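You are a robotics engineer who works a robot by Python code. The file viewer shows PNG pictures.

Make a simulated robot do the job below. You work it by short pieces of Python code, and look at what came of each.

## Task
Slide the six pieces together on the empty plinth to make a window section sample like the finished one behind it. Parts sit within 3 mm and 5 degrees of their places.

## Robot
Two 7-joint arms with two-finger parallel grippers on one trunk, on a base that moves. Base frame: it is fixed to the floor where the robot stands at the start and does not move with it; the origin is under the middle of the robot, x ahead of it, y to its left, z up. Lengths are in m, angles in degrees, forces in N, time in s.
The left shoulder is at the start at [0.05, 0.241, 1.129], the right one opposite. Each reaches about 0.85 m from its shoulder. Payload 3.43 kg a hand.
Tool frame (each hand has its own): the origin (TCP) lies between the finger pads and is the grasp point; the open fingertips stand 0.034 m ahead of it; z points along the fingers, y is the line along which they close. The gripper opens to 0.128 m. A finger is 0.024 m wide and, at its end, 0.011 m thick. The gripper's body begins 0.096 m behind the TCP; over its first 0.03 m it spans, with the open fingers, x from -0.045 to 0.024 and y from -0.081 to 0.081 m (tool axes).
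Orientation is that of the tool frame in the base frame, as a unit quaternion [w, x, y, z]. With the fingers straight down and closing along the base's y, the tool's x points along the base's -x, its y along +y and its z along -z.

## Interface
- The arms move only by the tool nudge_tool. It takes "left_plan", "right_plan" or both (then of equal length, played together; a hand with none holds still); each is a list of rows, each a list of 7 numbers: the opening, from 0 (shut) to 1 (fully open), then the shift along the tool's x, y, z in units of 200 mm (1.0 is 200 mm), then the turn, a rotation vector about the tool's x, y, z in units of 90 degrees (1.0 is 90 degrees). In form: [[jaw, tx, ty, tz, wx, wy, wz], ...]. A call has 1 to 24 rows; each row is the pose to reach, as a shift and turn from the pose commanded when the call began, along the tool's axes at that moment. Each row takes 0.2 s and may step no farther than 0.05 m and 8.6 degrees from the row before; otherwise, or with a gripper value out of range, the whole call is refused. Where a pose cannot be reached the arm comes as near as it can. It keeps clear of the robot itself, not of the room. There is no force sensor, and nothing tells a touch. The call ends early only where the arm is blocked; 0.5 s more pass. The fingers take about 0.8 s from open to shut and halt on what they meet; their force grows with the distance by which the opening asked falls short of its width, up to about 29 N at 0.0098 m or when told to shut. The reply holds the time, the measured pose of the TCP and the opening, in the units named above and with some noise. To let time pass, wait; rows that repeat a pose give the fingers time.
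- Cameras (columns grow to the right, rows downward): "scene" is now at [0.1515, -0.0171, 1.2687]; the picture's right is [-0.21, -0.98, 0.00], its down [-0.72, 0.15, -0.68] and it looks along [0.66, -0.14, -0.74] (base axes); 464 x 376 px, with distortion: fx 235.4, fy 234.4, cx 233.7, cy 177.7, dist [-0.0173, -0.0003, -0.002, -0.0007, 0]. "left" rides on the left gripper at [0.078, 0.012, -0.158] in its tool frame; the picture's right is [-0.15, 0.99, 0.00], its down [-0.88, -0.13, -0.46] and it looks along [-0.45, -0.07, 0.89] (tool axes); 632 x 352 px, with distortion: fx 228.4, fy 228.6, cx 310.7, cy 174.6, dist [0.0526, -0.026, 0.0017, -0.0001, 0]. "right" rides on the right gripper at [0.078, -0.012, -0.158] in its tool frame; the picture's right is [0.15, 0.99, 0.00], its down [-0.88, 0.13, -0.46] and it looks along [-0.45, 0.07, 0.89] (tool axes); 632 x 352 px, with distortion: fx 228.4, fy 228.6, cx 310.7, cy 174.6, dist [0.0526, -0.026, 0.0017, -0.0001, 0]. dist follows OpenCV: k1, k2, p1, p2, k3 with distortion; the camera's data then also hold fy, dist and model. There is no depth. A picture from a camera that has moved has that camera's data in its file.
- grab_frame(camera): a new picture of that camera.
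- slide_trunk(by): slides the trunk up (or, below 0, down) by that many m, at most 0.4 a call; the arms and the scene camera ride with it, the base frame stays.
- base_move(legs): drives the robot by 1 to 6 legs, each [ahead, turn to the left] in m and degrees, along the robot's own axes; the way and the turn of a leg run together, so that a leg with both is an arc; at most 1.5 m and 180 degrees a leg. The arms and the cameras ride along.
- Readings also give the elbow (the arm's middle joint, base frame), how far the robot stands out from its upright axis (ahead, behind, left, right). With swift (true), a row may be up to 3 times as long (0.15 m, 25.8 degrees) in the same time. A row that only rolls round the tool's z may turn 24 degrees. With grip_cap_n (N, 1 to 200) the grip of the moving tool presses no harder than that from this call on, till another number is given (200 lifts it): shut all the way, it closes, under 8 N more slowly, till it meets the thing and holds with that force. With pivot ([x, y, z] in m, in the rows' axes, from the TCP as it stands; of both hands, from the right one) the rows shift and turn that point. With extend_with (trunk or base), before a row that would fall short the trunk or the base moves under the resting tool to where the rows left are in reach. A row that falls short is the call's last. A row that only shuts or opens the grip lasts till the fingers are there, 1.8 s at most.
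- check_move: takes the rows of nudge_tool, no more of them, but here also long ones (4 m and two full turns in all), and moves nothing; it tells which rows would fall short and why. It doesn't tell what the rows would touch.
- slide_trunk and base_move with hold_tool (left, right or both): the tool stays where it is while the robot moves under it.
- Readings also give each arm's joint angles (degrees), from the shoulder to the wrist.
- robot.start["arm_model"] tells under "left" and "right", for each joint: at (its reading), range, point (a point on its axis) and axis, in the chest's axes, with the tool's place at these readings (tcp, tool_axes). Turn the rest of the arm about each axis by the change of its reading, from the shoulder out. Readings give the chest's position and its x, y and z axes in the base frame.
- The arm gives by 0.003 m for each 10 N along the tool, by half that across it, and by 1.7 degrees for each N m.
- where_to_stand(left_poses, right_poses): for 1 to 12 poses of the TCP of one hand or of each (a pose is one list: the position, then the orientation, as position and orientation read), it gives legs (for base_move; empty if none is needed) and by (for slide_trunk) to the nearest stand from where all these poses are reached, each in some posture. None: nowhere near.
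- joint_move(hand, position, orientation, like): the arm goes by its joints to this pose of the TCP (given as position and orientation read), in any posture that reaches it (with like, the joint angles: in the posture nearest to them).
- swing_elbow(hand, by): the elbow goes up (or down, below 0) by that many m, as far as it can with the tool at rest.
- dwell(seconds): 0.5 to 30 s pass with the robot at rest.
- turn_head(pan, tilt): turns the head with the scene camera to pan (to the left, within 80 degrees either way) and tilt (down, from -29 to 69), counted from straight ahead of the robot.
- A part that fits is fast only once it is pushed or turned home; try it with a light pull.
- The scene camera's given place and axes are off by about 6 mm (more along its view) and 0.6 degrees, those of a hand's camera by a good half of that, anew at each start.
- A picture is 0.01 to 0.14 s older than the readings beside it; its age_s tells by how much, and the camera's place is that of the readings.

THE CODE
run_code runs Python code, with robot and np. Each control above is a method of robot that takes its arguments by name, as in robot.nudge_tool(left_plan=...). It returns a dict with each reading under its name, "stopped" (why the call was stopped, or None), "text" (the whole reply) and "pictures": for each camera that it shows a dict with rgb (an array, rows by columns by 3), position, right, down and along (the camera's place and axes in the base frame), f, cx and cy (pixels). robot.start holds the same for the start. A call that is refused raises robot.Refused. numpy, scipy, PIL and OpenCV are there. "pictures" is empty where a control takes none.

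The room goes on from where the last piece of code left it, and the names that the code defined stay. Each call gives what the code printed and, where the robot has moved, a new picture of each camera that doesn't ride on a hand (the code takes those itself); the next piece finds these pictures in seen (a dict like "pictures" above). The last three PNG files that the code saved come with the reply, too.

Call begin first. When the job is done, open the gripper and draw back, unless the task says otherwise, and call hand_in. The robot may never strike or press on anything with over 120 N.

Request:
begin()

```text
The code runs in /workdir/runs/start0.
time: 0.0
left_position: [0.4597, 0.1, 1.0401]
left_orientation: [0.0, 0.0, 1.0, 0.0]
left_width: 0.1281
left_joint angles: [109.7, 26.5, -89.8, 90.9, -72.1, 98.6, -114.2]
left_elbow: [0.3182, 0.3623, 1.2237]
right_position: [0.3025, -0.2179, 1.0881]
right_orientation: [0.0, 0.0, 1.0, 0.0]
right_width: 0.1283
right_joint angles: [-10.1, 137.2, 39.8, 124.2, -39.4, 80.6, -128.6]
right_elbow: [0.1068, -0.4416, 1.3589]
trunk travel left (down, up): [-0.3, 0.101]
robot x, y, heading: [0.0019, -0.0007, -0.0]
stands out: [0.503, 0.28, 0.421, 0.514]
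chest position: [0.0, 0.0005, 1.1285]
chest axes: [[1.0, 0.0, 0.0], [0.0, 1.0, 0.0], [0.0, 0.0, 1.0]]
head pan, tilt: [-11.8, 47.5]
at 0 s; pictures: scene
```

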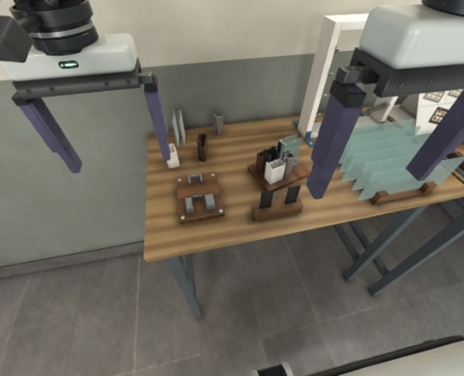

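```python
from PIL import Image
import json
print(robot.start.keys())
print(robot.start['arm_model'])
def save(p,name,scale=2,crop=None):
    im=Image.fromarray(p['rgb'])
    if crop: im=im.crop(crop)
    im=im.resize((int(im.width*scale),int(im.height*scale)),Image.LANCZOS)
    im.save(name)
r=robot.grab_frame(camera='scene'); print(r['text']); print({k:v for k,v in r['pictures']['scene'].items() if k!='rgb'})
save(r['pictures']['scene'],'s.png',5,(130,80,330,250))
for c in ['left','right']:
    r=robot.grab_frame(camera=c); save(r['pictures'][c],c+'.png',2)
```

```text
dict_keys(['stopped', 'text', 'time', 'left_position', 'left_orientation', 'left_width', 'left_joint angles', 'left_elbow', 'right_position', 'right_orientation', 'right_width', 'right_joint angles', 'right_elbow', 'trunk travel left (down, up)', 'robot x, y, heading', 'stands out', 'chest position', 'chest axes', 'head pan, tilt', 'pictures', 'arm_model'])
{'left': {'at': [109.72, 26.51, -89.77, 90.85, -72.1, 98.59, -114.17], 'range': [[-66.0, 170.0], [-23.0, 147.0], [-147.0, 147.0], [2.0, 144.0], [-164.0, 164.0], [-115.0, 115.0], [-172.0, 172.0]], 'point': [[0.05, 0.1768, 0.0], [0.05, 0.2412, 0.0], [0.1283, 0.2827, 0.0281], [0.3195, 0.3616, 0.0967], [0.3755, 0.2837, 0.1172], [0.4583, 0.0998, 0.1477], [0.4584, 0.0998, 0.0927]], 'axis': [[0.0, -1.0, 0.0], [-0.3374, 0.0, 0.9414], [-0.8424, -0.4463, -0.3019], [0.3391, -0.0036, -0.9407], [-0.4062, 0.9014, -0.1499], [0.9117, 0.4109, 0.0003], [-0.0005, 0.0003, 1.0]], 'slides': [False, False, False, False, False, False, False], 'tcp': [0.4585, 0.0998, -0.0883], 'tool_axes': [[-1.0, -0.0016, -0.0005], [-0.0016, 1.0, -0.0003], [0.0005, -0.0003, -1.0]]}, 'right': {'at': [-10.13, 137.23, 39.83, 124.2, -39.39, 80.56, -128.64], 'range': [[-66.0, 170.0], [-23.0, 147.0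], [-147.0, 147.0], [2.0, 144.0], [-164.0, 164.0], [-115.0, 115.0], [-172.0, 172.0]], 'point': [[0.05, -0.1767, 0.0], [0.05, -0.2411, 0.0], [0.062, -0.3043, 0.0672], [0.1067, -0.4423, 0.2299], [0.1773, -0.3742, 0.2294], [0.3029, -0.217, 0.196], [0.3029, -0.217, 0.141]], 'axis': [[0.0, -1.0, 0.0], [-0.9844, 0.0, 0.1758], [0.1291, -0.6791, 0.7226], [-0.5388, 0.5637, 0.626], [0.616, 0.7706, -0.1638], [-0.7811, 0.6244, 0.0], [0.0001, 0.0002, -1.0]], 'slides': [False, False, False, False, False, False, False], 'tcp': [0.303, -0.217, -0.04], 'tool_axes': [[-1.0, 0.0, -0.0001], [0.0, 1.0, 0.0002], [0.0001, 0.0002, -1.0]]}}
taken
{'position': array([ 0.1515, -0.0171,  1.2687]), 'right': array([-0.2052, -0.9787,  0.    ]), 'down': array([-0.7212,  0.1512, -0.676 ]), 'along': array([ 0.6616, -0.1387, -0.7369]), 'f': 235.4, 'cx': 233.7, 'cy': 177.7, 'fy': 234.4, 'dist': array([-0.0173, -0.0003, -0.002 , -0.0007,  0.    ]), 'model': 'radial', 'age_s': 0.044}
at 0 s; pictures: s.png, left.png, right.png
```

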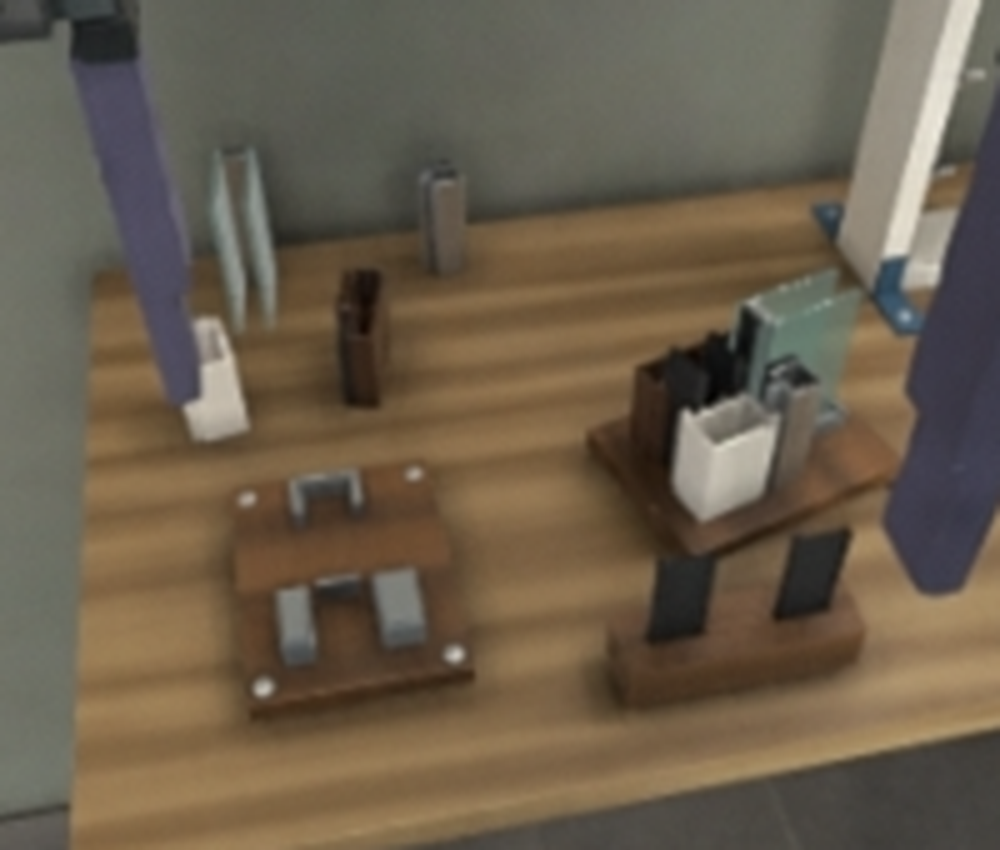

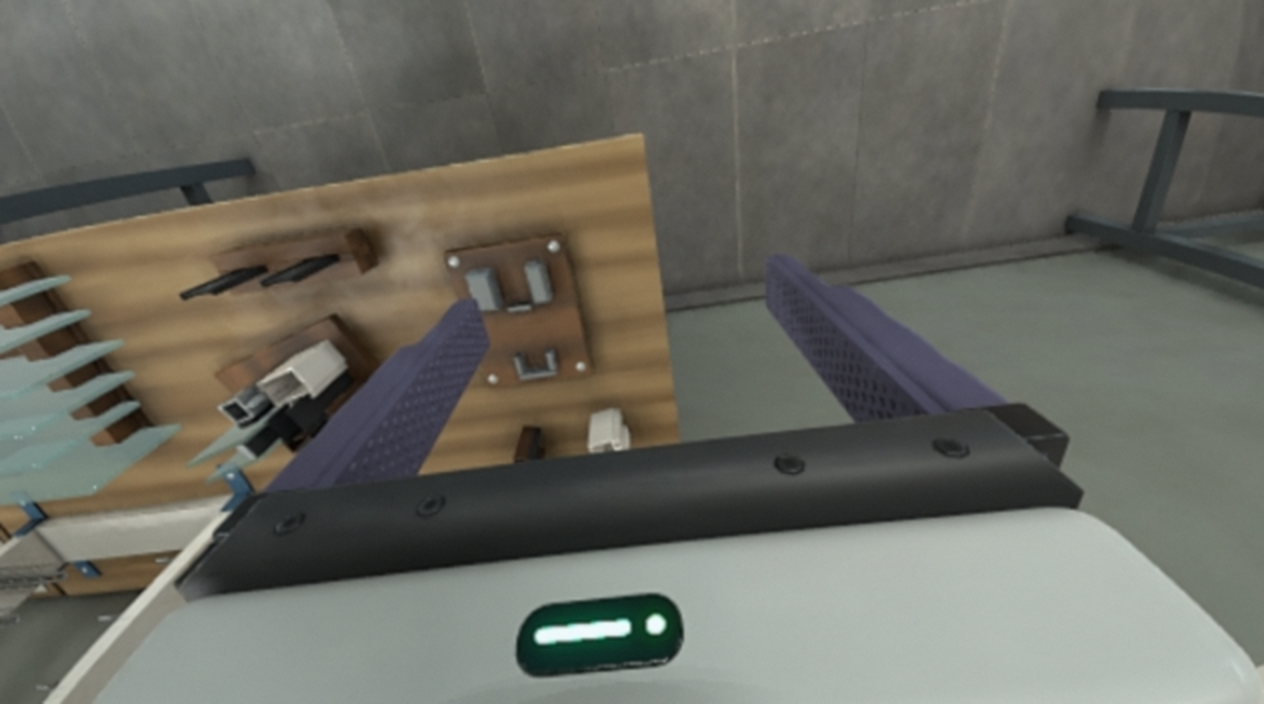

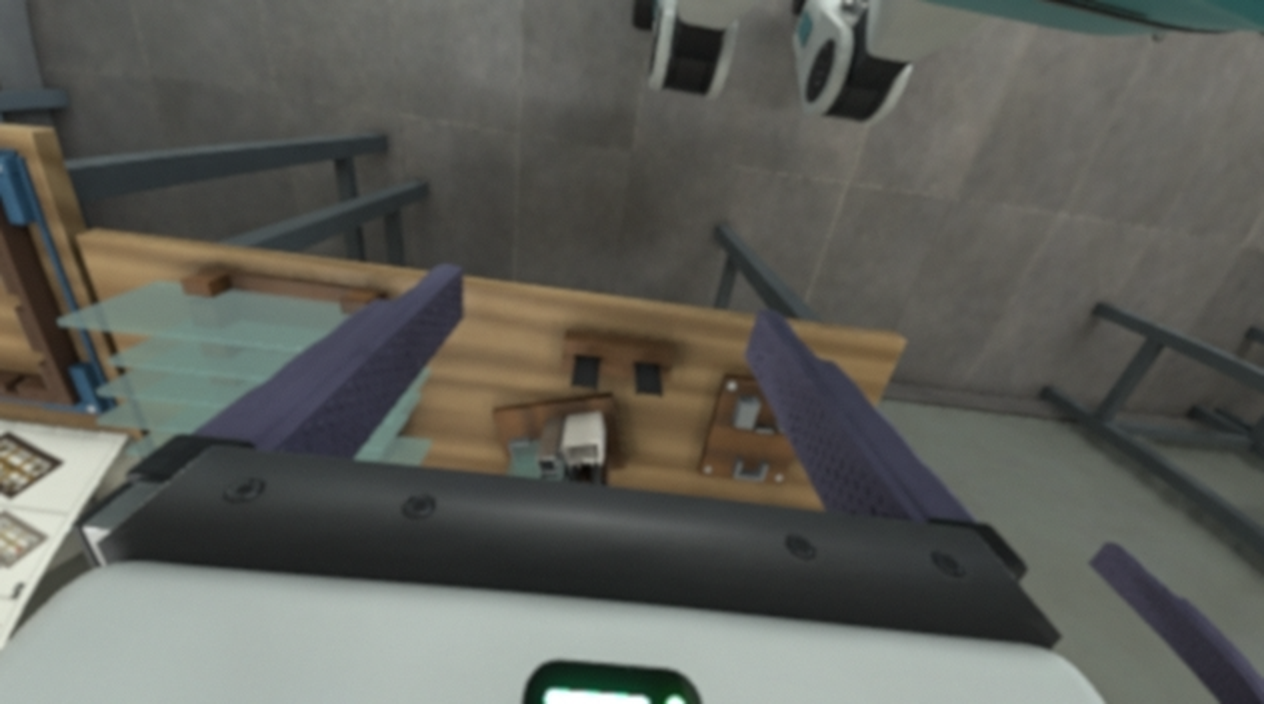

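```python
import cv2, time, pickle
from scipy.spatial.transform import Rotation as Rot
from scipy.optimize import least_squares
np.set_printoptions(precision=4,suppress=True,linewidth=150)
PICS={}
def Kd(p):
    return np.array([[p['f'],0,p['cx']],[0,p['fy'],p['cy']],[0,0,1.]]), np.array(p['dist'],float)
def Rc(p):
    M=np.array([p['right'],p['down'],p['along']],float).T
    U,_,Vt=np.linalg.svd(M); return U@Vt
def ray(p,uv):
    K,d=Kd(p)
    n=cv2.undistortPointsIter(np.array([[uv]],float),K,d,None,None,(3,50,1e-9))[0,0]
    v=Rc(p)@np.array([n[0],n[1],1]); return np.array(p['position'],float),v/np.linalg.norm(v)
def proj(p,X):
    K,d=Kd(p); X=np.atleast_2d(np.array(X,float))
    Xc=(X-p['position'])@Rc(p)
    uv,_=cv2.projectPoints(Xc,np.zeros(3),np.zeros(3),K,d); return uv[:,0]
def onz(p,uv,z):
    o,v=ray(p,uv); return o+v*(z-o[2])/v[2]
def tri(obs):
    A=np.zeros((3,3));b=np.zeros(3)
    for p,uv in obs:
        o,v=ray(p,uv); M=np.eye(3)-np.outer(v,v); A+=M; b+=M@o
    X=np.linalg.solve(A,b)
    return X,[np.round(proj(p,X)[0]-uv,1) for p,uv in obs]
def grab(c,name=None):
    r=robot.grab_frame(camera=c); p=r['pictures'][c]
    if name: PICS[name]=p
    return p
S0=grab('scene','S0');L0=grab('left','L0');R0=grab('right','R0')
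def s5(u,v): return ((u+.5)/5-.5+130,(v+.5)/5-.5+80)
def h2(u,v): return ((u+.5)/2-.5,(v+.5)/2-.5)
print(tri([(S0,s5(263,687)),(L0,h2(553,245))]))
print(tri([(S0,s5(454,654)),(L0,h2(454,262)),(R0,h2(731,385))]))
print(tri([(S0,s5(247,498)),(L0,h2(580,367)),(R0,h2(779,478))]))
print(tri([(S0,s5(414,473)),(L0,h2(492,379)),(R0,h2(708,469))]))
print(tri([(S0,(144,261)),(L0,h2(641,134)),(R0,h2(905,339))]))
print({k:v for k,v in L0.items() if k!='rgb'})
r=robot.dwell(seconds=0.5); print(r.keys()); print(r['text'])
```

```text
(array([0.4703, 0.0381, 0.8052]), [array([-0.1,  0.1]), array([-0.1,  0.1])])
(array([ 0.4812, -0.0571,  0.7891]), [array([ 1.7, -0.1]), array([0.8, 2.5]), array([ 1.9, -1.4])])
(array([0.6052, 0.0366, 0.7917]), [array([ 1.5, -0.3]), array([0.7, 2.3]), array([ 1.5, -1.8])])
(array([ 0.606 , -0.0561,  0.7908]), [array([ 1.6, -0.3]), array([0.8, 2.1]), array([ 1.6, -1.6])])
(array([0.4002, 0.1269, 0.771 ]), [array([ 1.7, -1.9]), array([1.1, 1.7]), array([ 2. , -2.5])])
{'position': array([0.3795, 0.1113, 1.1988]), 'right': array([0.1447, 0.9895, 0.0011]), 'down': array([ 0.8802, -0.1292,  0.4567]), 'along': array([ 0.452 , -0.0652, -0.8896]), 'f': 228.4, 'cx': 310.7, 'cy': 174.6, 'fy': 228.6, 'dist': array([ 0.0526, -0.026 ,  0.0017, -0.0001,  0.    ]), 'model': 'radial', 'age_s': 0.029}
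dict_keys(['stopped', 'text', 'time', 'left_position', 'left_orientation', 'left_width', 'left_joint angles', 'left_elbow', 'right_position', 'right_orientation', 'right_width', 'right_joint angles', 'right_elbow', 'trunk travel left (down, up)', 'robot x, y, heading', 'stands out', 'chest position', 'chest axes', 'head pan, tilt', 'pictures'])
time: 0.5
left_position: [0.4597, 0.0999, 1.0401]
left_orientation: [0.0, 0.0, 1.0, 0.0]
left_width: 0.1281
left_joint angles: [109.7, 26.5, -89.8, 90.9, -72.1, 98.6, -114.2]
left_elbow: [0.3182, 0.3623, 1.2237]
right_position: [0.3025, -0.2179, 1.0881]
right_orientation: [0.0, 0.0, 1.0, 0.0]
right_width: 0.1283
right_joint angles: [-10.1, 137.2, 39.8, 124.2, -39.4, 80.6, -128.6]
right_elbow: [0.1068, -0.4416, 1.3589]
trunk travel left (down, up): [-0.3, 0.101]
robot x, y, heading: [0.0019, -0.0007, -0.0]
stands out: [0.503, 0.28, 0.421, 0.514]
chest position: [0.0, 0.0005, 1.1286]
chest axes: [[1.0, 0.0, 0.0], [0.0, 1.0, 0.0], [0.0, 0.0, 1.0]]
head pan, tilt: [-11.8, 47.5]
at 1 s; pictures: scene
```

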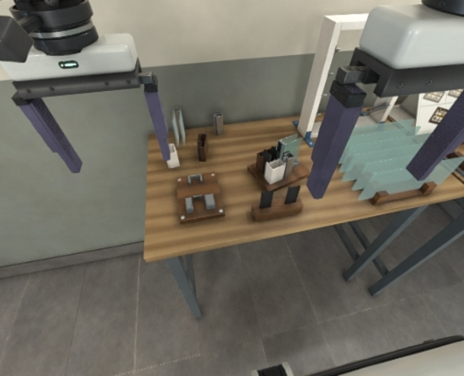

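```python
for n,uv in dict(white=(218,432),brown=(360,402),glass=(255,330),bead=(445,272),sampA=(590,440),sampB=(700,560),sampC=(900,470),holdL=(625,708),holdR=(862,660),frame=(870,290),back=(500,215),whiteS=(705,520)).items():
    print(n,onz(S0,s5(*uv),0.78))
def q2R(q): return Rot.from_quat([q[1],q[2],q[3],q[0]])
def R2q(R): 
    x,y,z,w=R.as_quat(); return [w,x,y,z]
CMD={}; JAW={'left':1.0,'right':1.0}
def state():
    return robot.grab_frame(camera='scene')
print(state().keys())
```

```text
white [0.6729 0.0562 0.78  ]
brown [ 0.6816 -0.029   0.78  ]
glass [0.7632 0.0295 0.78  ]
bead [ 0.7987 -0.1004  0.78  ]
sampA [ 0.6214 -0.1573  0.78  ]
sampB [ 0.5209 -0.1927  0.78  ]
sampC [ 0.5611 -0.3255  0.78  ]
holdL [ 0.44   -0.1291  0.78  ]
holdR [ 0.4424 -0.2521  0.78  ]
frame [ 0.7211 -0.3757  0.78  ]
back [ 0.8571 -0.15    0.78  ]
whiteS [ 0.5477 -0.2041  0.78  ]
dict_keys(['stopped', 'text', 'taken', 'pictures'])
at 1 s; pictures: none, as the robot has not moved
```

```python
LAST=r
DOWN=q2R([0,0,1,0])
def pose(h): return np.array(LAST[h+'_position']),q2R(LAST[h+'_orientation'])
def Rz(a): return Rot.from_euler('z',a,degrees=True)
def Ry(a): return Rot.from_euler('y',a,degrees=True)
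def Rx(a): return Rot.from_euler('x',a,degrees=True)
def rows_to(h,pos,R=None,jaw=None,step=0.035,astep=6.5):
    p0,R0_=pose(h)
    if R is None: R=R0_
    d=R0_.inv().apply(np.array(pos,float)-p0); w=(R0_.inv()*R).as_rotvec(degrees=True)
    n=max(1,int(np.ceil(max(np.linalg.norm(d)/step,np.linalg.norm(w)/astep))))
    j=JAW[h] if jaw is None else jaw
    return [[j,*(d*(i/n)/0.2),*(w*(i/n)/90)] for i in range(1,n+1)]
def nudge(h,rows,**kw):
    global LAST
    rows=[[float(x) for x in r_] for r_ in rows]
    r=robot.nudge_tool(**{h+'_plan':rows},**kw); LAST=r; JAW[h]=rows[-1][0]
    if r['stopped']: print('STOPPED',r['stopped'])
    return r
def go(h,pos,R=None,jaw=None,step=0.035,astep=6.5,verbose=True,**kw):
    if R is None: R=pose(h)[1]
    for k in range(8):
        rows=rows_to(h,pos,R,jaw,step,astep)
        r=nudge(h,rows[:24],**kw)
        if r['stopped'] or len(rows)<=24: break
    p,Rm=pose(h)
    if verbose: print(h,'at',p,'err mm',np.round((p-pos)*1000,1),'ang',np.round((Rm*R.inv()).as_rotvec(degrees=True),2),'w',r[h+'_width'],'t',r['time'])
    return r
def chk(h,pos,R):
    p0,R0_=pose(h)
    d=R0_.inv().apply(np.array(pos,float)-p0); w=(R0_.inv()*R).as_rotvec(degrees=True)
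    r=robot.check_move(**{h+'_plan':[[JAW[h],*map(float,d/0.2),*map(float,w/90)]]}); print(r['text']); return r
chk('right',[0.25,-0.42,1.09],DOWN)
chk('left',[0.62,-0.19,1.0],DOWN)
r=go('right',[0.25,-0.42,1.09],DOWN); print(r['text'])
```

```text
every row is in reach
left hand would fall short: row 1 (row 1: the arm would meet the robot's body; short by 0.144 m and 0.0 degrees; no clear posture reaches the last pose from here; with extend_with the robot looks for a place from which the rows are in reach)
right at [ 0.2533 -0.4187  1.0951] err mm [3.3 1.3 5.1] ang [0. 0. 0.] w 0.1283 t 2.5
time: 2.5
left_position: [0.4597, 0.1, 1.0402]
left_orientation: [0.0, 0.0, 1.0, 0.0]
left_width: 0.1281
left_joint angles: [109.8, 26.5, -89.7, 90.7, -72.0, 98.7, -114.2]
left_elbow: [0.3165, 0.3616, 1.2262]
right_position: [0.2533, -0.4187, 1.0951]
right_orientation: [0.0, 0.0, 1.0, 0.0]
right_width: 0.1283
right_joint angles: [43.6, 103.3, -6.9, 120.5, -60.2, 115.6, -148.6]
right_elbow: [0.0172, -0.5417, 1.1942]
right joints allow a turn about the tool's z of: [350.0, -20.0]
trunk travel left (down, up): [-0.3, 0.101]
robot x, y, heading: [0.0019, -0.0007, -0.0]
stands out: [0.503, 0.28, 0.421, 0.611]
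chest position: [0.001, -0.0, 1.1274]
chest axes: [[1.0, 0.0, 0.0], [0.0, 1.0, 0.0], [0.0, 0.0, 1.0]]
head pan, tilt: [-11.8, 47.5]
at 2 s; pictures: scene
```

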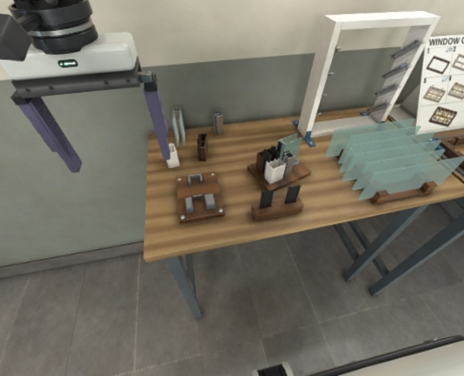

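```python
def look(h,name,scale=2,crop=None,rot=True):
    p=grab(h,name); PICS[name]['tcp']=pose(h)
    save(p,name+'.png',scale,crop); return p
chk('left',[0.56,-0.01,0.93],DOWN)
chk('left',[0.72,0.0,0.96],DOWN)
chk('left',[0.44,-0.22,0.9],DOWN)
chk('left',[0.44,-0.22,0.9],Rz(-90)*DOWN)
chk('left',[0.6,-0.2,0.98],Rz(-60)*DOWN)
chk('left',[0.8,-0.1,0.84],DOWN)
r=go('left',[0.57,0.0,0.95],DOWN); look('left','L1')
r=go('left',[0.74,0.0,0.97],DOWN); look('left','L2'); print(r['text'])
```

```text
every row is in reach
left hand would fall short: row 1 (row 1: the arm is stretched; short by 0.112 m and 0.0 degrees; no clear posture reaches the last pose from here; it does with the base 0.2 m ahead and 0.0 to the left; with extend_with the robot looks for a place from which the rows are in reach)
left hand would fall short: row 1 (row 1: the arm would meet the robot's body; short by 0.078 m and 0.0 degrees; no clear posture reaches the last pose from here; it does with the tool turned by [-30.0, 0.0, 0.0] degrees about the base axes; with extend_with the robot looks for a place from which the rows are in reach)
left hand would fall short: row 1 (row 1: joint 7 at its end (1 is at the shoulder); short by 0.085 m and 22.0 degrees; no clear posture reaches the last pose from here; it does with the tool turned by [-21.0, -21.0, 0.0] degrees about the base axes; with extend_with the robot looks for a place from which the rows are in reach)
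left hand would fall short: row 1 (row 1: the arm would meet the robot's body; short by 0.139 m and 24.0 degrees; no clear posture reaches the last pose from here; with extend_with the robot looks for a place from which the rows are in reach)
left hand would fall short: row 1 (row 1: the arm is stretched; short by 0.245 m and 0.0 degrees; no clear posture reaches the last pose from here; it does with the base 0.3 m ahead and 0.0 to the left; with extend_with the robot looks for a place from which the rows are in reach)
left at [0.5669 0.0035 0.9501] err mm [-3.1  3.5  0.1] ang [0.   0.11 0.11] w 0.1281 t 3.9
left at [0.6071 0.0002 0.9545] err mm [-132.9    0.2  -15.5] ang [-0.11  0.    0.  ] w 0.1281 t 4.9
time: 4.9
left_position: [0.6071, 0.0002, 0.9545]
left_orientation: [0.0, 0.0, 1.0, -0.001]
left_width: 0.1281
left_joint angles: [97.1, -16.7, -95.2, 13.2, -81.3, 94.9, -150.0]
left_elbow: [0.3414, 0.133, 1.1615]
left hand out of reach, approached as far as the arm can: row 2 (row 2: the arm is stretched; short by 0.03 m and 0.0 degrees)
right_position: [0.2534, -0.4188, 1.095]
right_orientation: [0.0, 0.0, 1.0, 0.0]
right_width: 0.1283
right_joint angles: [43.5, 103.3, -6.8, 120.5, -60.2, 115.6, -148.5]
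right_elbow: [0.0172, -0.5417, 1.1942]
left joints allow a turn about the tool's z of: [20.0, -320.0]
trunk travel left (down, up): [-0.3, 0.101]
robot x, y, heading: [0.0019, -0.0007, -0.0]
stands out: [0.654, 0.28, 0.304, 0.611]
chest position: [0.001, -0.0002, 1.1273]
chest axes: [[1.0, 0.0, 0.0], [0.0, 1.0, 0.0002], [0.0, -0.0002, 1.0]]
head pan, tilt: [-11.8, 47.5]
at 5 s; pictures: scene, L1.png, L2.png
```

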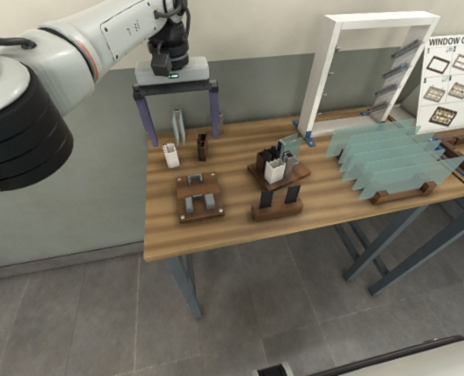

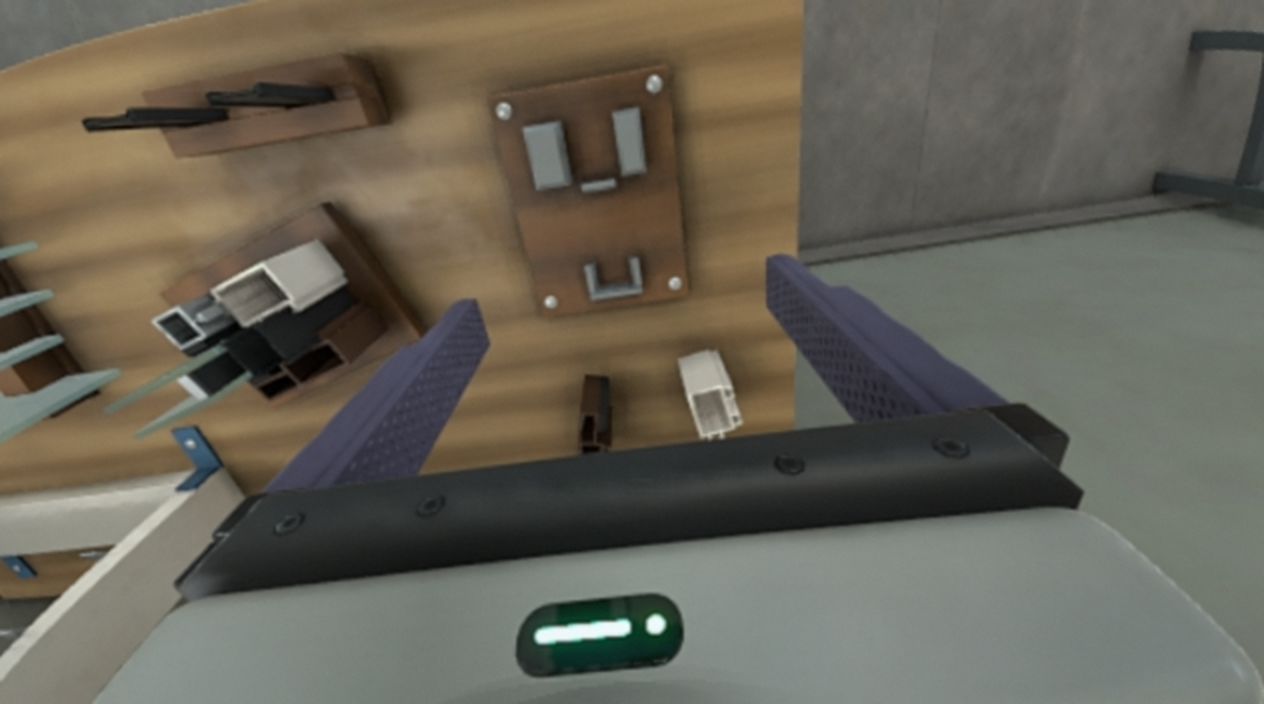

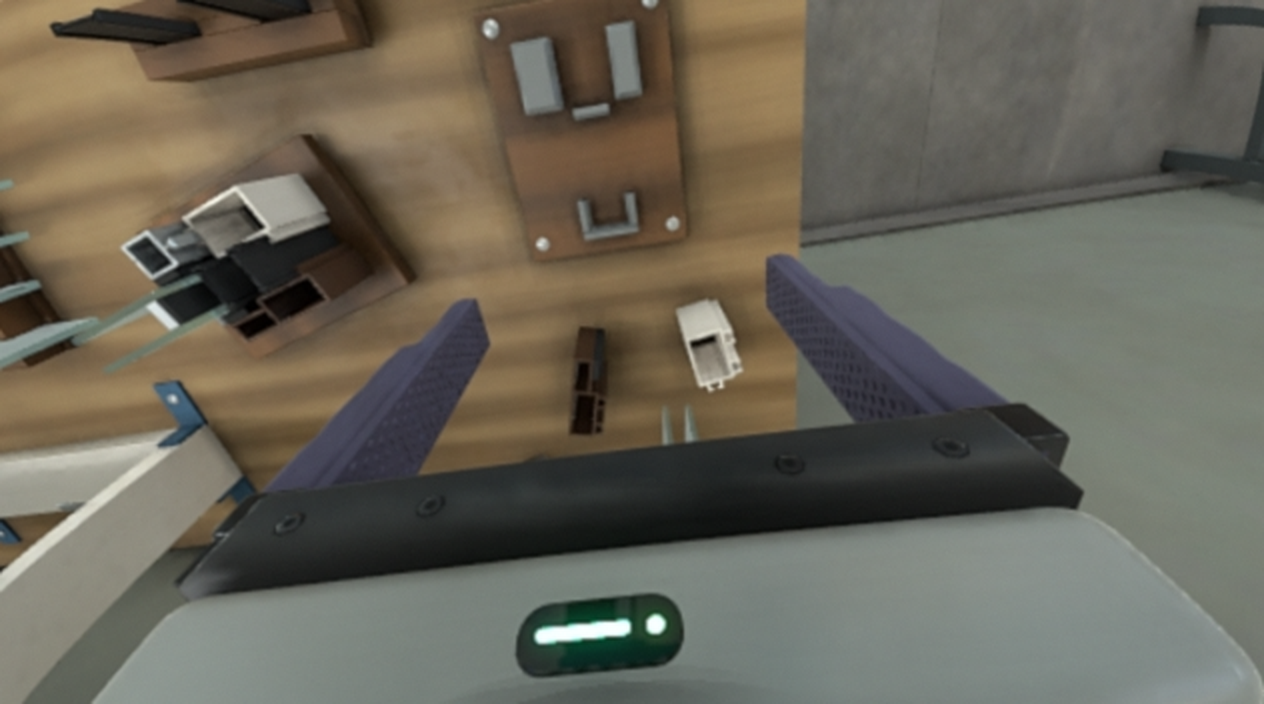

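```python
for uv in [(199,318),(347,276),(374,292),(0,272),(140,255)]: print(uv,onz(S0,uv,0.0))
for uv in [(690,95),(860,120),(718,228),(385,140),(425,188)]: print(uv,onz(R0,h2(*uv),0.0))
Q=[0,0,1,0]
def wts(h,poses):
    r=robot.where_to_stand(**{h+'_poses':[[*map(float,p),*map(float,R2q(R))] for p,R in poses]}); print(r['text']); return r
wts('left',[([0.8,-0.1,0.84],DOWN),([0.8,0.03,0.86],DOWN),([0.52,0,0.84],DOWN)])
wts('left',[([0.8,-0.1,0.84],DOWN),([0.8,0.03,0.86],DOWN),([0.52,0,0.84],DOWN),([0.45,-0.22,0.85],Rz(90)*DOWN),([0.66,-0.24,0.93],DOWN)])
wts('left',[([0.52,0,0.84],DOWN),([0.66,-0.24,0.93],DOWN)])
r=go('left',[0.5,0.1,1.02],DOWN)
r=robot.turn_head(pan=0,tilt=69); LAST=r
save(grab('right'),'r.png',2)
```

```text
(199, 318) [0.4349 0.0915 0.    ]
(347, 276) [ 0.4685 -0.6993 -0.    ]
(374, 292) [ 0.3647 -0.793   0.    ]
(0, 272) [0.8646 1.1261 0.    ]
(140, 255) [0.8168 0.3828 0.    ]
(690, 95) [ 0.1657 -0.0729  0.    ]
(860, 120) [0.1605 0.3426 0.    ]
(718, 228) [0.4571 0.0685 0.    ]
(385, 140) [ 0.3713 -0.7914  0.    ]
(425, 188) [ 0.4696 -0.702  -0.    ]
legs: [[0.0, -45.0], [0.3182, 0.0], [0.0, 30.0]]
by: 0.1
legs: [[0.0, -45.0], [0.3182, 0.0], [0.0, 30.0]]
by: 0.1
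legs: [[0.0, -45.0], [0.3182, 0.0], [0.0, 45.0]]
by: 0.0
left at [0.5014 0.1005 1.0208] err mm [1.4 0.5 0.8] ang [-0.23 -0.34  0.11] w 0.1281 t 6.5
at 8 s; pictures: scene, r.png
```

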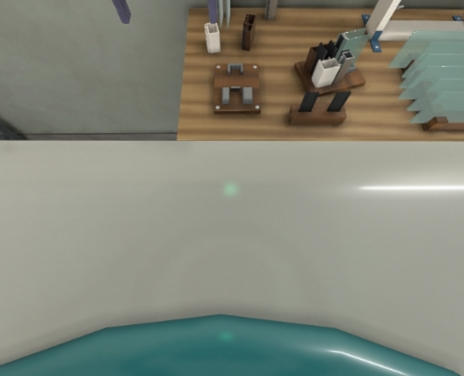

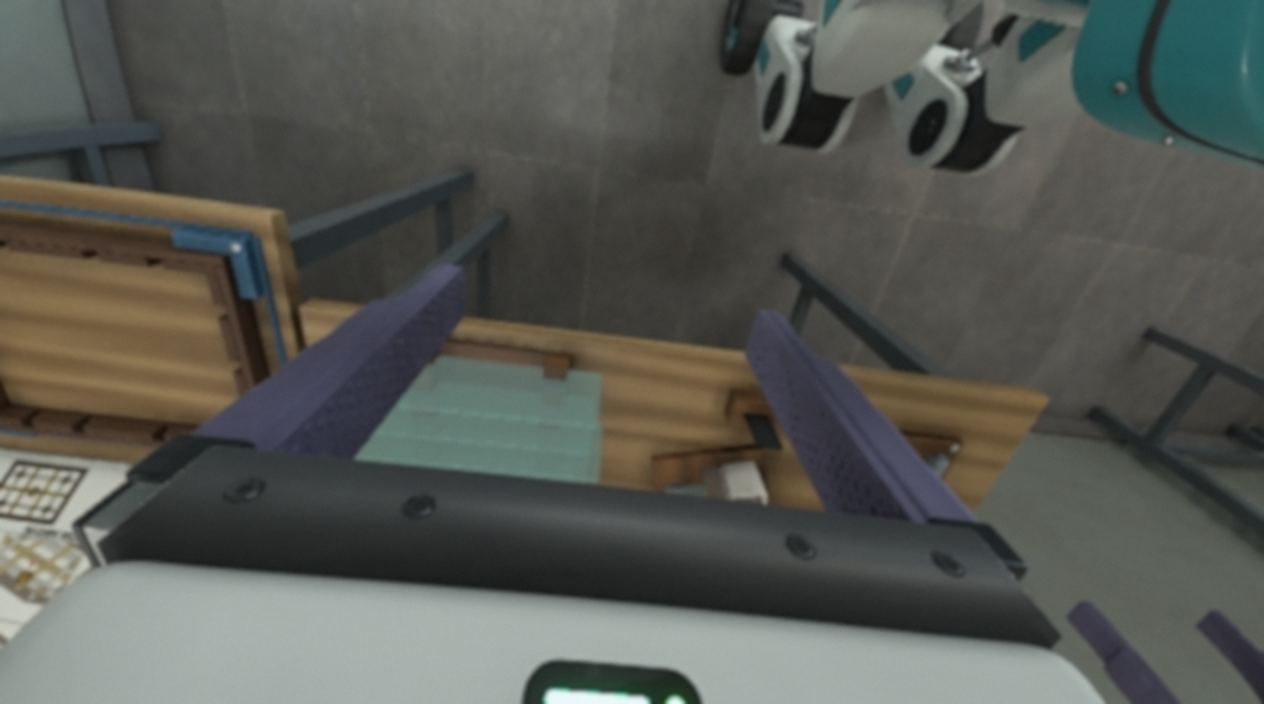

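```python
p=grab('right')
for uv in [(1263,165),(1170,140),(1100,115),(1075,75),(970,170),(820,150)]:
    o,v=ray(p,h2(*uv)); print(uv,o,v, o+v*(0-o[1])/v[1], o+v*(-0.12-o[1])/v[1])
print(onz(p,h2(1045,398),0.78),onz(p,h2(600,338),0.78),onz(p,h2(305,300),0.78),onz(p,h2(280,212),0.78))
print(LAST['text'])
```

```text
(1263, 165) [ 0.1768 -0.4308  1.252 ] [-0.0675  0.7947 -0.6032] [0.1402 0.     0.925 ] [ 0.1504 -0.12    1.0161]
(1170, 140) [ 0.1768 -0.4308  1.252 ] [-0.076   0.7299 -0.6793] [0.1319 0.     0.8511] [ 0.1444 -0.12    0.9628]
(1100, 115) [ 0.1768 -0.4308  1.252 ] [-0.0945  0.6689 -0.7373] [0.1159 0.     0.7771] [ 0.1329 -0.12    0.9094]
(1075, 75) [ 0.1768 -0.4308  1.252 ] [-0.1394  0.6285 -0.7652] [0.0812 0.     0.7275] [ 0.1079 -0.12    0.8736]
(970, 170) [ 0.1768 -0.4308  1.252 ] [ 0.0016  0.5783 -0.8158] [0.178  0.     0.6443] [ 0.1776 -0.12    0.8136]
(820, 150) [ 0.1768 -0.4308  1.252 ] [ 0.0072  0.3716 -0.9284] [0.1852 0.     0.1758] [ 0.1829 -0.12    0.4756]
[0.4052 0.1151 0.78  ] [ 0.4048 -0.4217  0.78  ] [ 0.4061 -0.7419  0.78  ] [ 0.3141 -0.7506  0.78  ]
time: 7.7
left_position: [0.5015, 0.1003, 1.0204]
left_orientation: [0.0, -0.001, 1.0, 0.0]
left_width: 0.1281
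left_joint angles: [107.1, 23.0, -91.9, 80.7, -75.2, 97.2, -121.5]
left_elbow: [0.3292, 0.3464, 1.2139]
right_position: [0.2534, -0.4187, 1.0951]
right_orientation: [0.0, 0.0, 1.0, 0.0]
right_width: 0.1283
right_joint angles: [43.5, 103.2, -6.7, 120.5, -60.2, 115.7, -148.5]
right_elbow: [0.0172, -0.5417, 1.1942]
trunk travel left (down, up): [-0.3, 0.101]
robot x, y, heading: [0.0019, -0.0007, -0.0]
stands out: [0.549, 0.28, 0.406, 0.611]
chest position: [0.001, -0.0, 1.127]
chest axes: [[1.0, 0.0, 0.0], [0.0, 1.0, 0.0], [0.0, 0.0, 1.0]]
head pan, tilt: [0.0, 68.8]
at 8 s; pictures: none, as the robot has not moved
```

```python
r=go('left',[0.33,0.25,1.08],DOWN)
r=robot.turn_head(pan=25,tilt=47); LAST=r
r=robot.base_move(legs=[[0,-50.7],[0.28,0],[0,35.7]]); LAST=r; print(r['text'])
```

```text
left at [0.3323 0.2479 1.0799] err mm [ 2.3 -2.1 -0.1] ang [-0.11 -0.34  0.11] w 0.1281 t 9.6
time: 16.9
left_position: [0.562, -0.0643, 1.079]
left_orientation: [-0.001, 0.128, 0.992, 0.0]
left_width: 0.1281
left_joint angles: [117.3, 59.8, -82.9, 120.2, -61.4, 108.6, -113.8]
left_elbow: [0.5022, 0.2124, 1.2086]
right_position: [0.3125, -0.6885, 1.0931]
right_orientation: [0.001, 0.13, 0.992, -0.001]
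right_width: 0.1283
right_joint angles: [44.1, 103.1, -7.5, 120.7, -60.4, 115.6, -148.5]
right_elbow: [0.0536, -0.746, 1.1891]
trunk travel left (down, up): [-0.3, 0.101]
robot x, y, heading: [0.1798, -0.2174, -14.9]
stands out: [0.378, 0.28, 0.561, 0.612]
chest position: [0.1766, -0.2196, 1.1284]
chest axes: [[0.9662, -0.2576, 0.0], [0.2576, 0.9662, 0.0002], [-0.0001, -0.0002, 1.0]]
head pan, tilt: [24.9, 47.1]
at 17 s; pictures: scene
```

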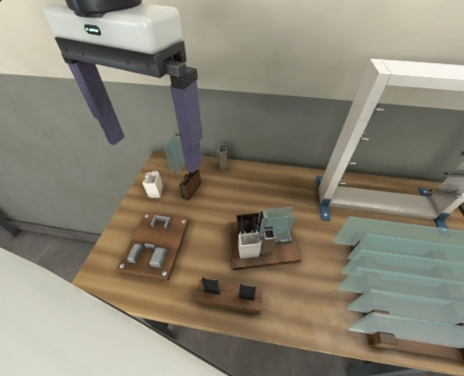

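```python
S1=grab('scene','S1'); save(S1,'s.png',6,(120,120,310,320))
chk('left',[0.64,-0.22,0.97],DOWN)
chk('left',[0.64,-0.22,0.93],DOWN)
print(tri([(S0,s5(836,269)),(PICS['L1'],h2(137,436)),(PICS['L2'],h2(106,371))]))
print(tri([(S0,s5(862,290)),(PICS['L1'],h2(107,411)),(PICS['L2'],h2(76,343))]))
print(tri([(S0,s5(700,447)),(PICS['L1'],h2(262,264)),(PICS['L2'],h2(235,184))]))
```

```text
every row is in reach
every row is in reach
(array([ 0.6129, -0.2844,  0.8908]), [array([ 0.1, -0.1]), array([ 0.2, -0.1]), array([ 0.1, -0.3])])
(array([ 0.5952, -0.292 ,  0.8895]), [array([ 0.1, -0.2]), array([ 0.7, -0.2]), array([-0.2, -0.3])])
(array([ 0.533 , -0.1893,  0.8585]), [array([ 0.8, -1. ]), array([ 1.6, -1.2]), array([ 1.1, -0.5])])
at 17 s; pictures: scene, s.png
```

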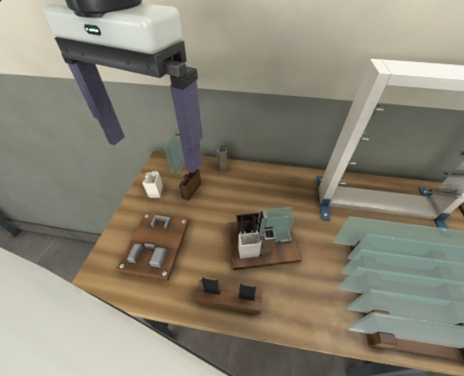

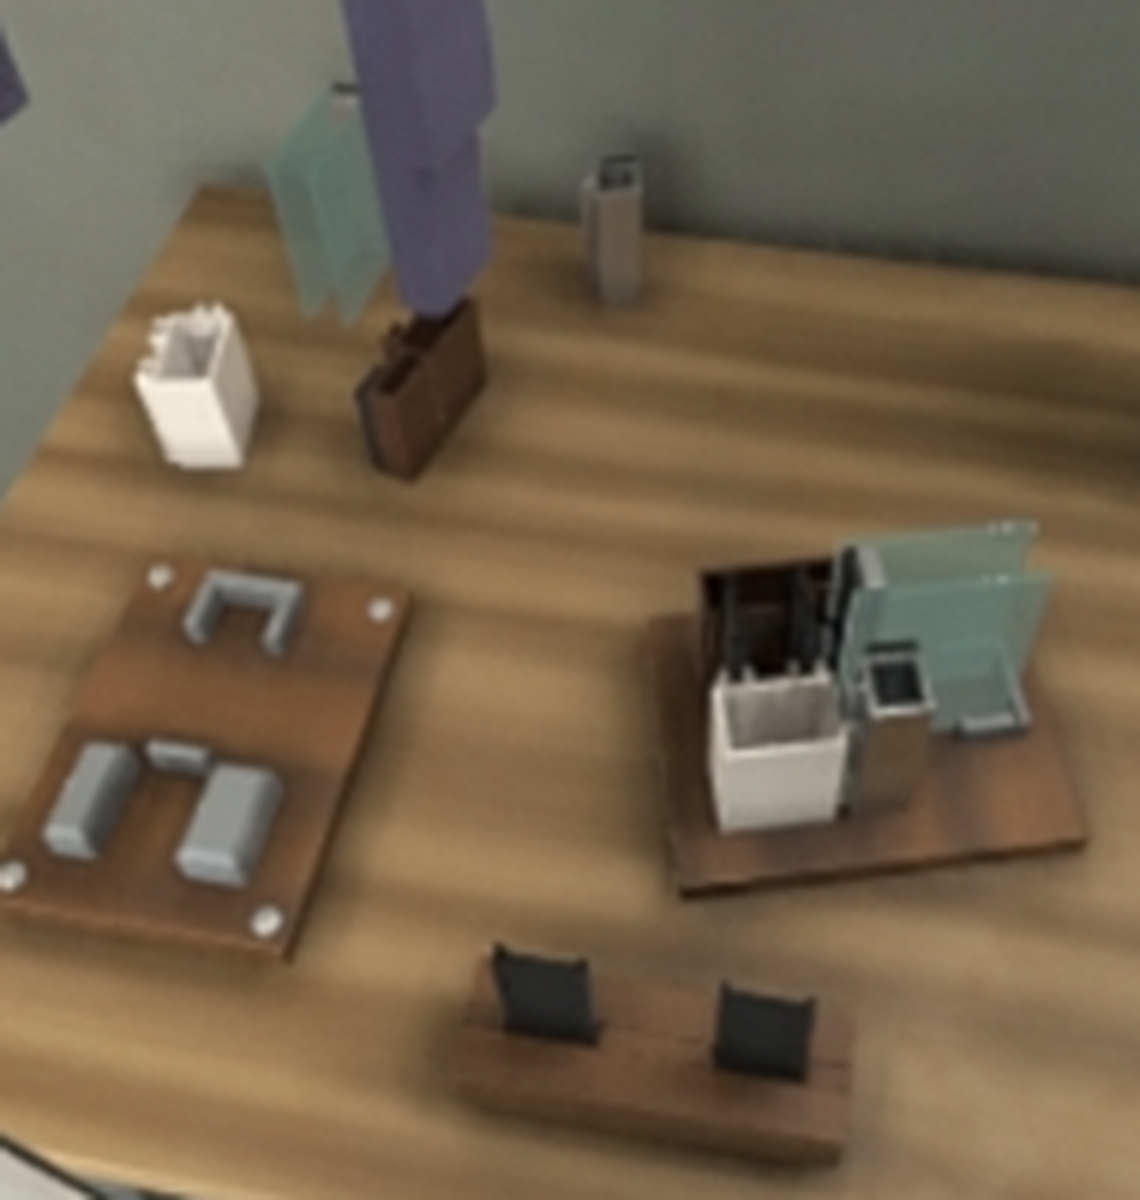

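```python
r=go('left',[0.60,-0.21,1.0],DOWN); 
r=go('left',[0.60,-0.21,0.95],DOWN); look('left','L3')
r=go('left',[0.66,-0.21,0.95],DOWN); look('left','L4'); print(r['text'])
```

```text
left at [ 0.5985 -0.2117  0.9998] err mm [-1.5 -1.7 -0.2] ang [0.46 0.   0.11] w 0.1281 t 18.3
left at [ 0.6023 -0.2081  0.951 ] err mm [2.3 1.9 1. ] ang [-0.34  0.    0.  ] w 0.1281 t 19.1
left at [ 0.6594 -0.2089  0.9493] err mm [-0.6  1.1 -0.7] ang [-0.34  0.11 -0.11] w 0.1281 t 20.0
time: 20.0
left_position: [0.6594, -0.2089, 0.9493]
left_orientation: [-0.001, 0.001, 1.0, -0.003]
left_width: 0.1281
left_joint angles: [102.0, 33.5, -95.3, 97.8, -79.6, 89.7, -101.4]
left_elbow: [0.5794, 0.0852, 1.1841]
right_position: [0.3127, -0.6883, 1.0933]
right_orientation: [0.001, 0.13, 0.992, -0.001]
right_width: 0.1283
right_joint angles: [43.6, 103.1, -6.7, 120.5, -60.2, 115.8, -148.4]
right_elbow: [0.0528, -0.7483, 1.1918]
left joints allow a turn about the tool's z of: [70.0, -290.0]
trunk travel left (down, up): [-0.3, 0.101]
robot x, y, heading: [0.1799, -0.2174, -14.9]
stands out: [0.511, 0.28, 0.458, 0.611]
chest position: [0.1762, -0.2187, 1.1272]
chest axes: [[0.9663, -0.2573, 0.0], [0.2573, 0.9663, 0.0], [0.0, 0.0, 1.0]]
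head pan, tilt: [24.9, 47.1]
at 20 s; pictures: scene, L3.png, L4.png
```

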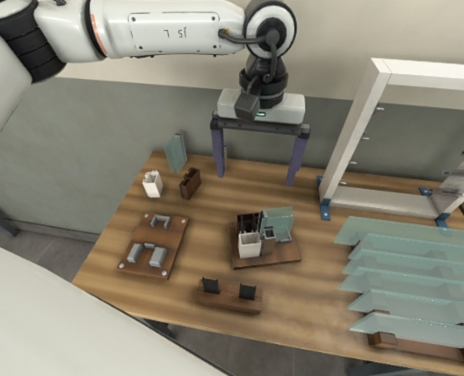

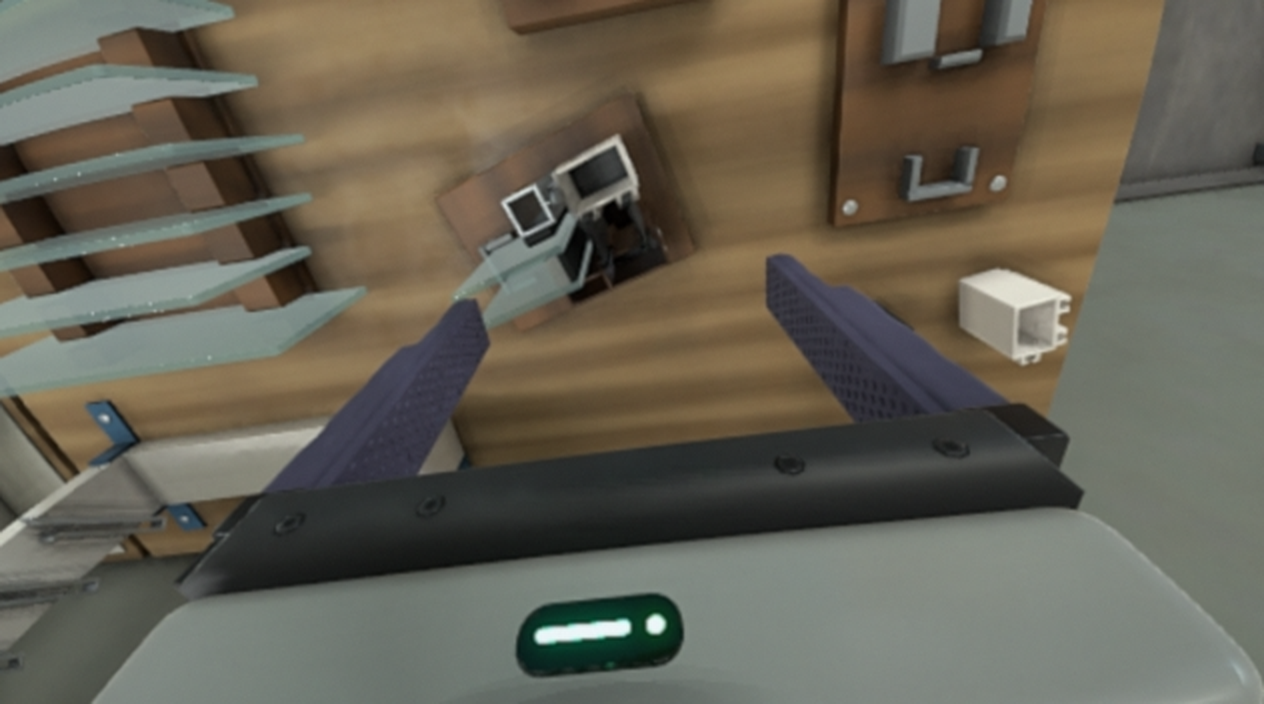

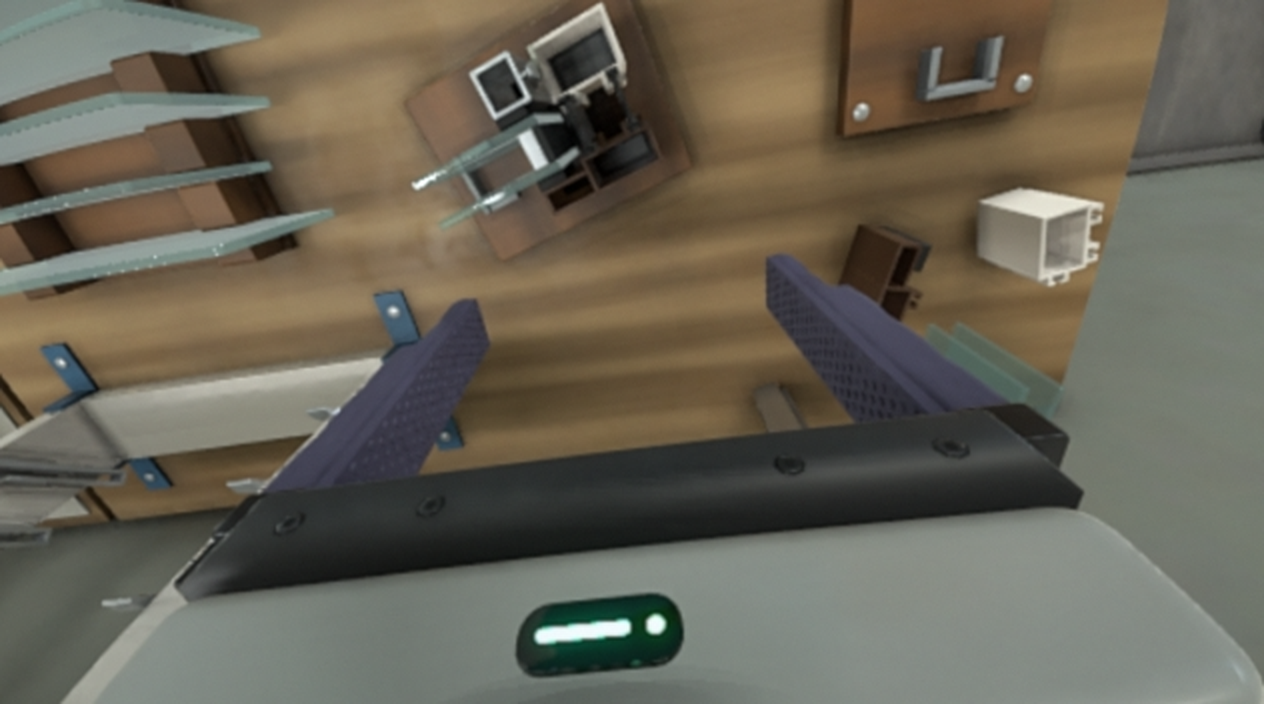

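```python
from PIL import ImageDraw
def grabavg(h,name,n=4):
    ps=[grab(h) for i in range(n)]
    p=dict(ps[-1]); p['rgb']=np.clip(np.mean([q['rgb'].astype(float) for q in ps],0),0,255).round().astype(np.uint8)
    for k in ['position','right','down','along']: p[k]=np.mean([q[k] for q in ps],0)
    p['tcp']=pose(h); p['hand']=h; PICS[name]=p; return p
def ortho_arr(p,c,z,half,res,yaw=0):
    # image: up = +u (x rotated by yaw), left = +v
    hu,hv=(half,half) if np.isscalar(half) else half
    nu=int(round(2*hu/res)); nv=int(round(2*hv/res))
    U=hu-(np.arange(nu)+.5)*res; V=hv-(np.arange(nv)+.5)*res
    UU,VV=np.meshgrid(U,V,indexing='ij'); a=np.radians(yaw)
    X=np.stack([c[0]+UU*np.cos(a)-VV*np.sin(a),c[1]+UU*np.sin(a)+VV*np.cos(a),np.full_like(UU,z)],-1).reshape(-1,3)
    uv=fproj(p,X).reshape(nu,nv,2).astype(np.float32)
    return cv2.remap(p['rgb'],uv[...,0],uv[...,1],cv2.INTER_CUBIC)
def fproj(p,X):
    Xc=(np.atleast_2d(X)-p['position'])@Rc(p); x=Xc[:,0]/Xc[:,2]; y=Xc[:,1]/Xc[:,2]; r2=x*x+y*y
    k1,k2,p1,p2,k3=p['dist']; s=1+k1*r2+k2*r2*r2
    xd=x*s+2*p1*x*y+p2*(r2+2*x*x); yd=y*s+p1*(r2+2*y*y)+2*p2*x*y
    return np.stack([p['f']*xd+p['cx'],p['fy']*yd+p['cy']],-1)
def ortho(p,c,z,half=0.06,res=0.00012,yaw=0,gamma=1.0,name=None,tick=0.01,polys=None,grid=False,gain=1.0):
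    a=ortho_arr(p,c,z,half,res,yaw)
    a=np.clip(gain*255*(a/255.)**gamma,0,255).astype(np.uint8)
    im=Image.fromarray(a); d=ImageDraw.Draw(im)
    hu,hv=(half,half) if np.isscalar(half) else half
    for t in np.arange(-int(hu/tick+1e-6),int(hu/tick+1e-6)+1)*tick:
        yy=(hu-t)/res; d.line([(0,yy),(12,yy)],fill=(255,255,0)); d.text((14,yy-5),'%.0f'%(t*1000),fill=(255,255,0))
        for s in np.arange(-int(hv/tick+1e-6),int(hv/tick+1e-6)+1)*tick:
            xx=(hv-s)/res; d.line([(xx-2,yy),(xx+2,yy)],fill=(0,255,255)); d.line([(xx,yy-2),(xx,yy+2)],fill=(0,255,255))
    for s in np.arange(-int(hv/tick+1e-6),int(hv/tick+1e-6)+1)*tick:
        xx=(hv-s)/res; d.line([(xx,0),(xx,12)],fill=(255,255,0)); d.text((xx-6,14),'%.0f'%(s*1000),fill=(255,255,0))
    if polys:
        for P in polys:
            d.line([((hv-v)/res,(hu-u)/res) for u,v in list(P)+[P[0]]],fill=(255,0,0))
    if name: im.save(name)
    return im
p=grabavg('left','L4')
ortho(p,(0.58,-0.23),0.855,0.08,0.00016,gamma=0.7,name='o.png')
a=grab('left')['rgb'].astype(float);b=grab('left')['rgb'].astype(float); print(np.std(a-b))
```

```text
1.9045212539385188
at 20 s; pictures: o.png
```

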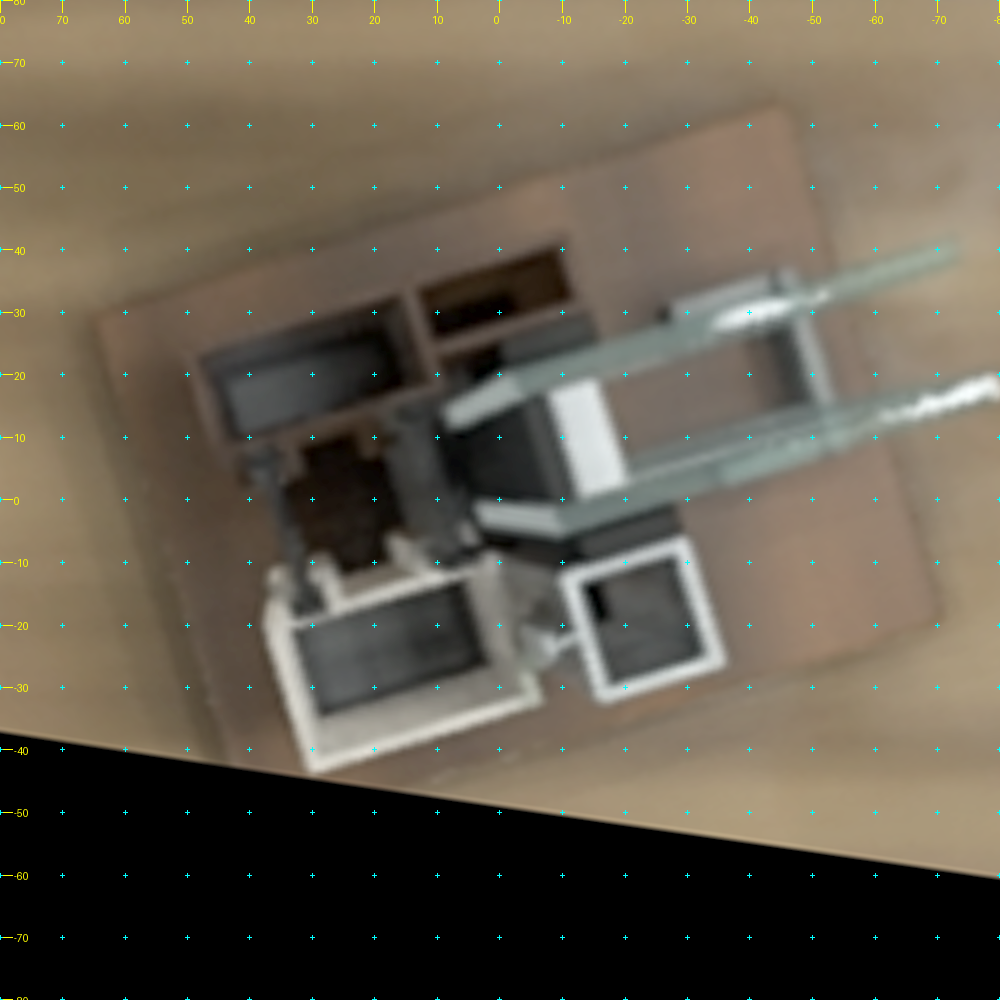

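```python
r=go('left',[0.648,-0.215,0.92],DOWN,jaw=0.0)
r=go('left',[0.648,-0.215,0.845],DOWN,jaw=0.0,step=0.02)
p=grabavg('left','L5'); save(p,'L5.png',2)
ortho(p,(0.58,-0.225),0.855,0.05,0.0001,yaw=-74,gamma=0.6,name='o.png')
```

```text
left at [ 0.647  -0.2161  0.9202] err mm [-1.  -1.1  0.2] ang [ 0.23 -0.23  0.  ] w 0.0 t 21.2
left at [ 0.6492 -0.2137  0.8438] err mm [ 1.2  1.3 -1.2] ang [0.23 0.34 0.  ] w 0.0 t 22.3
at 22 s; pictures: scene, L5.png, o.png
```

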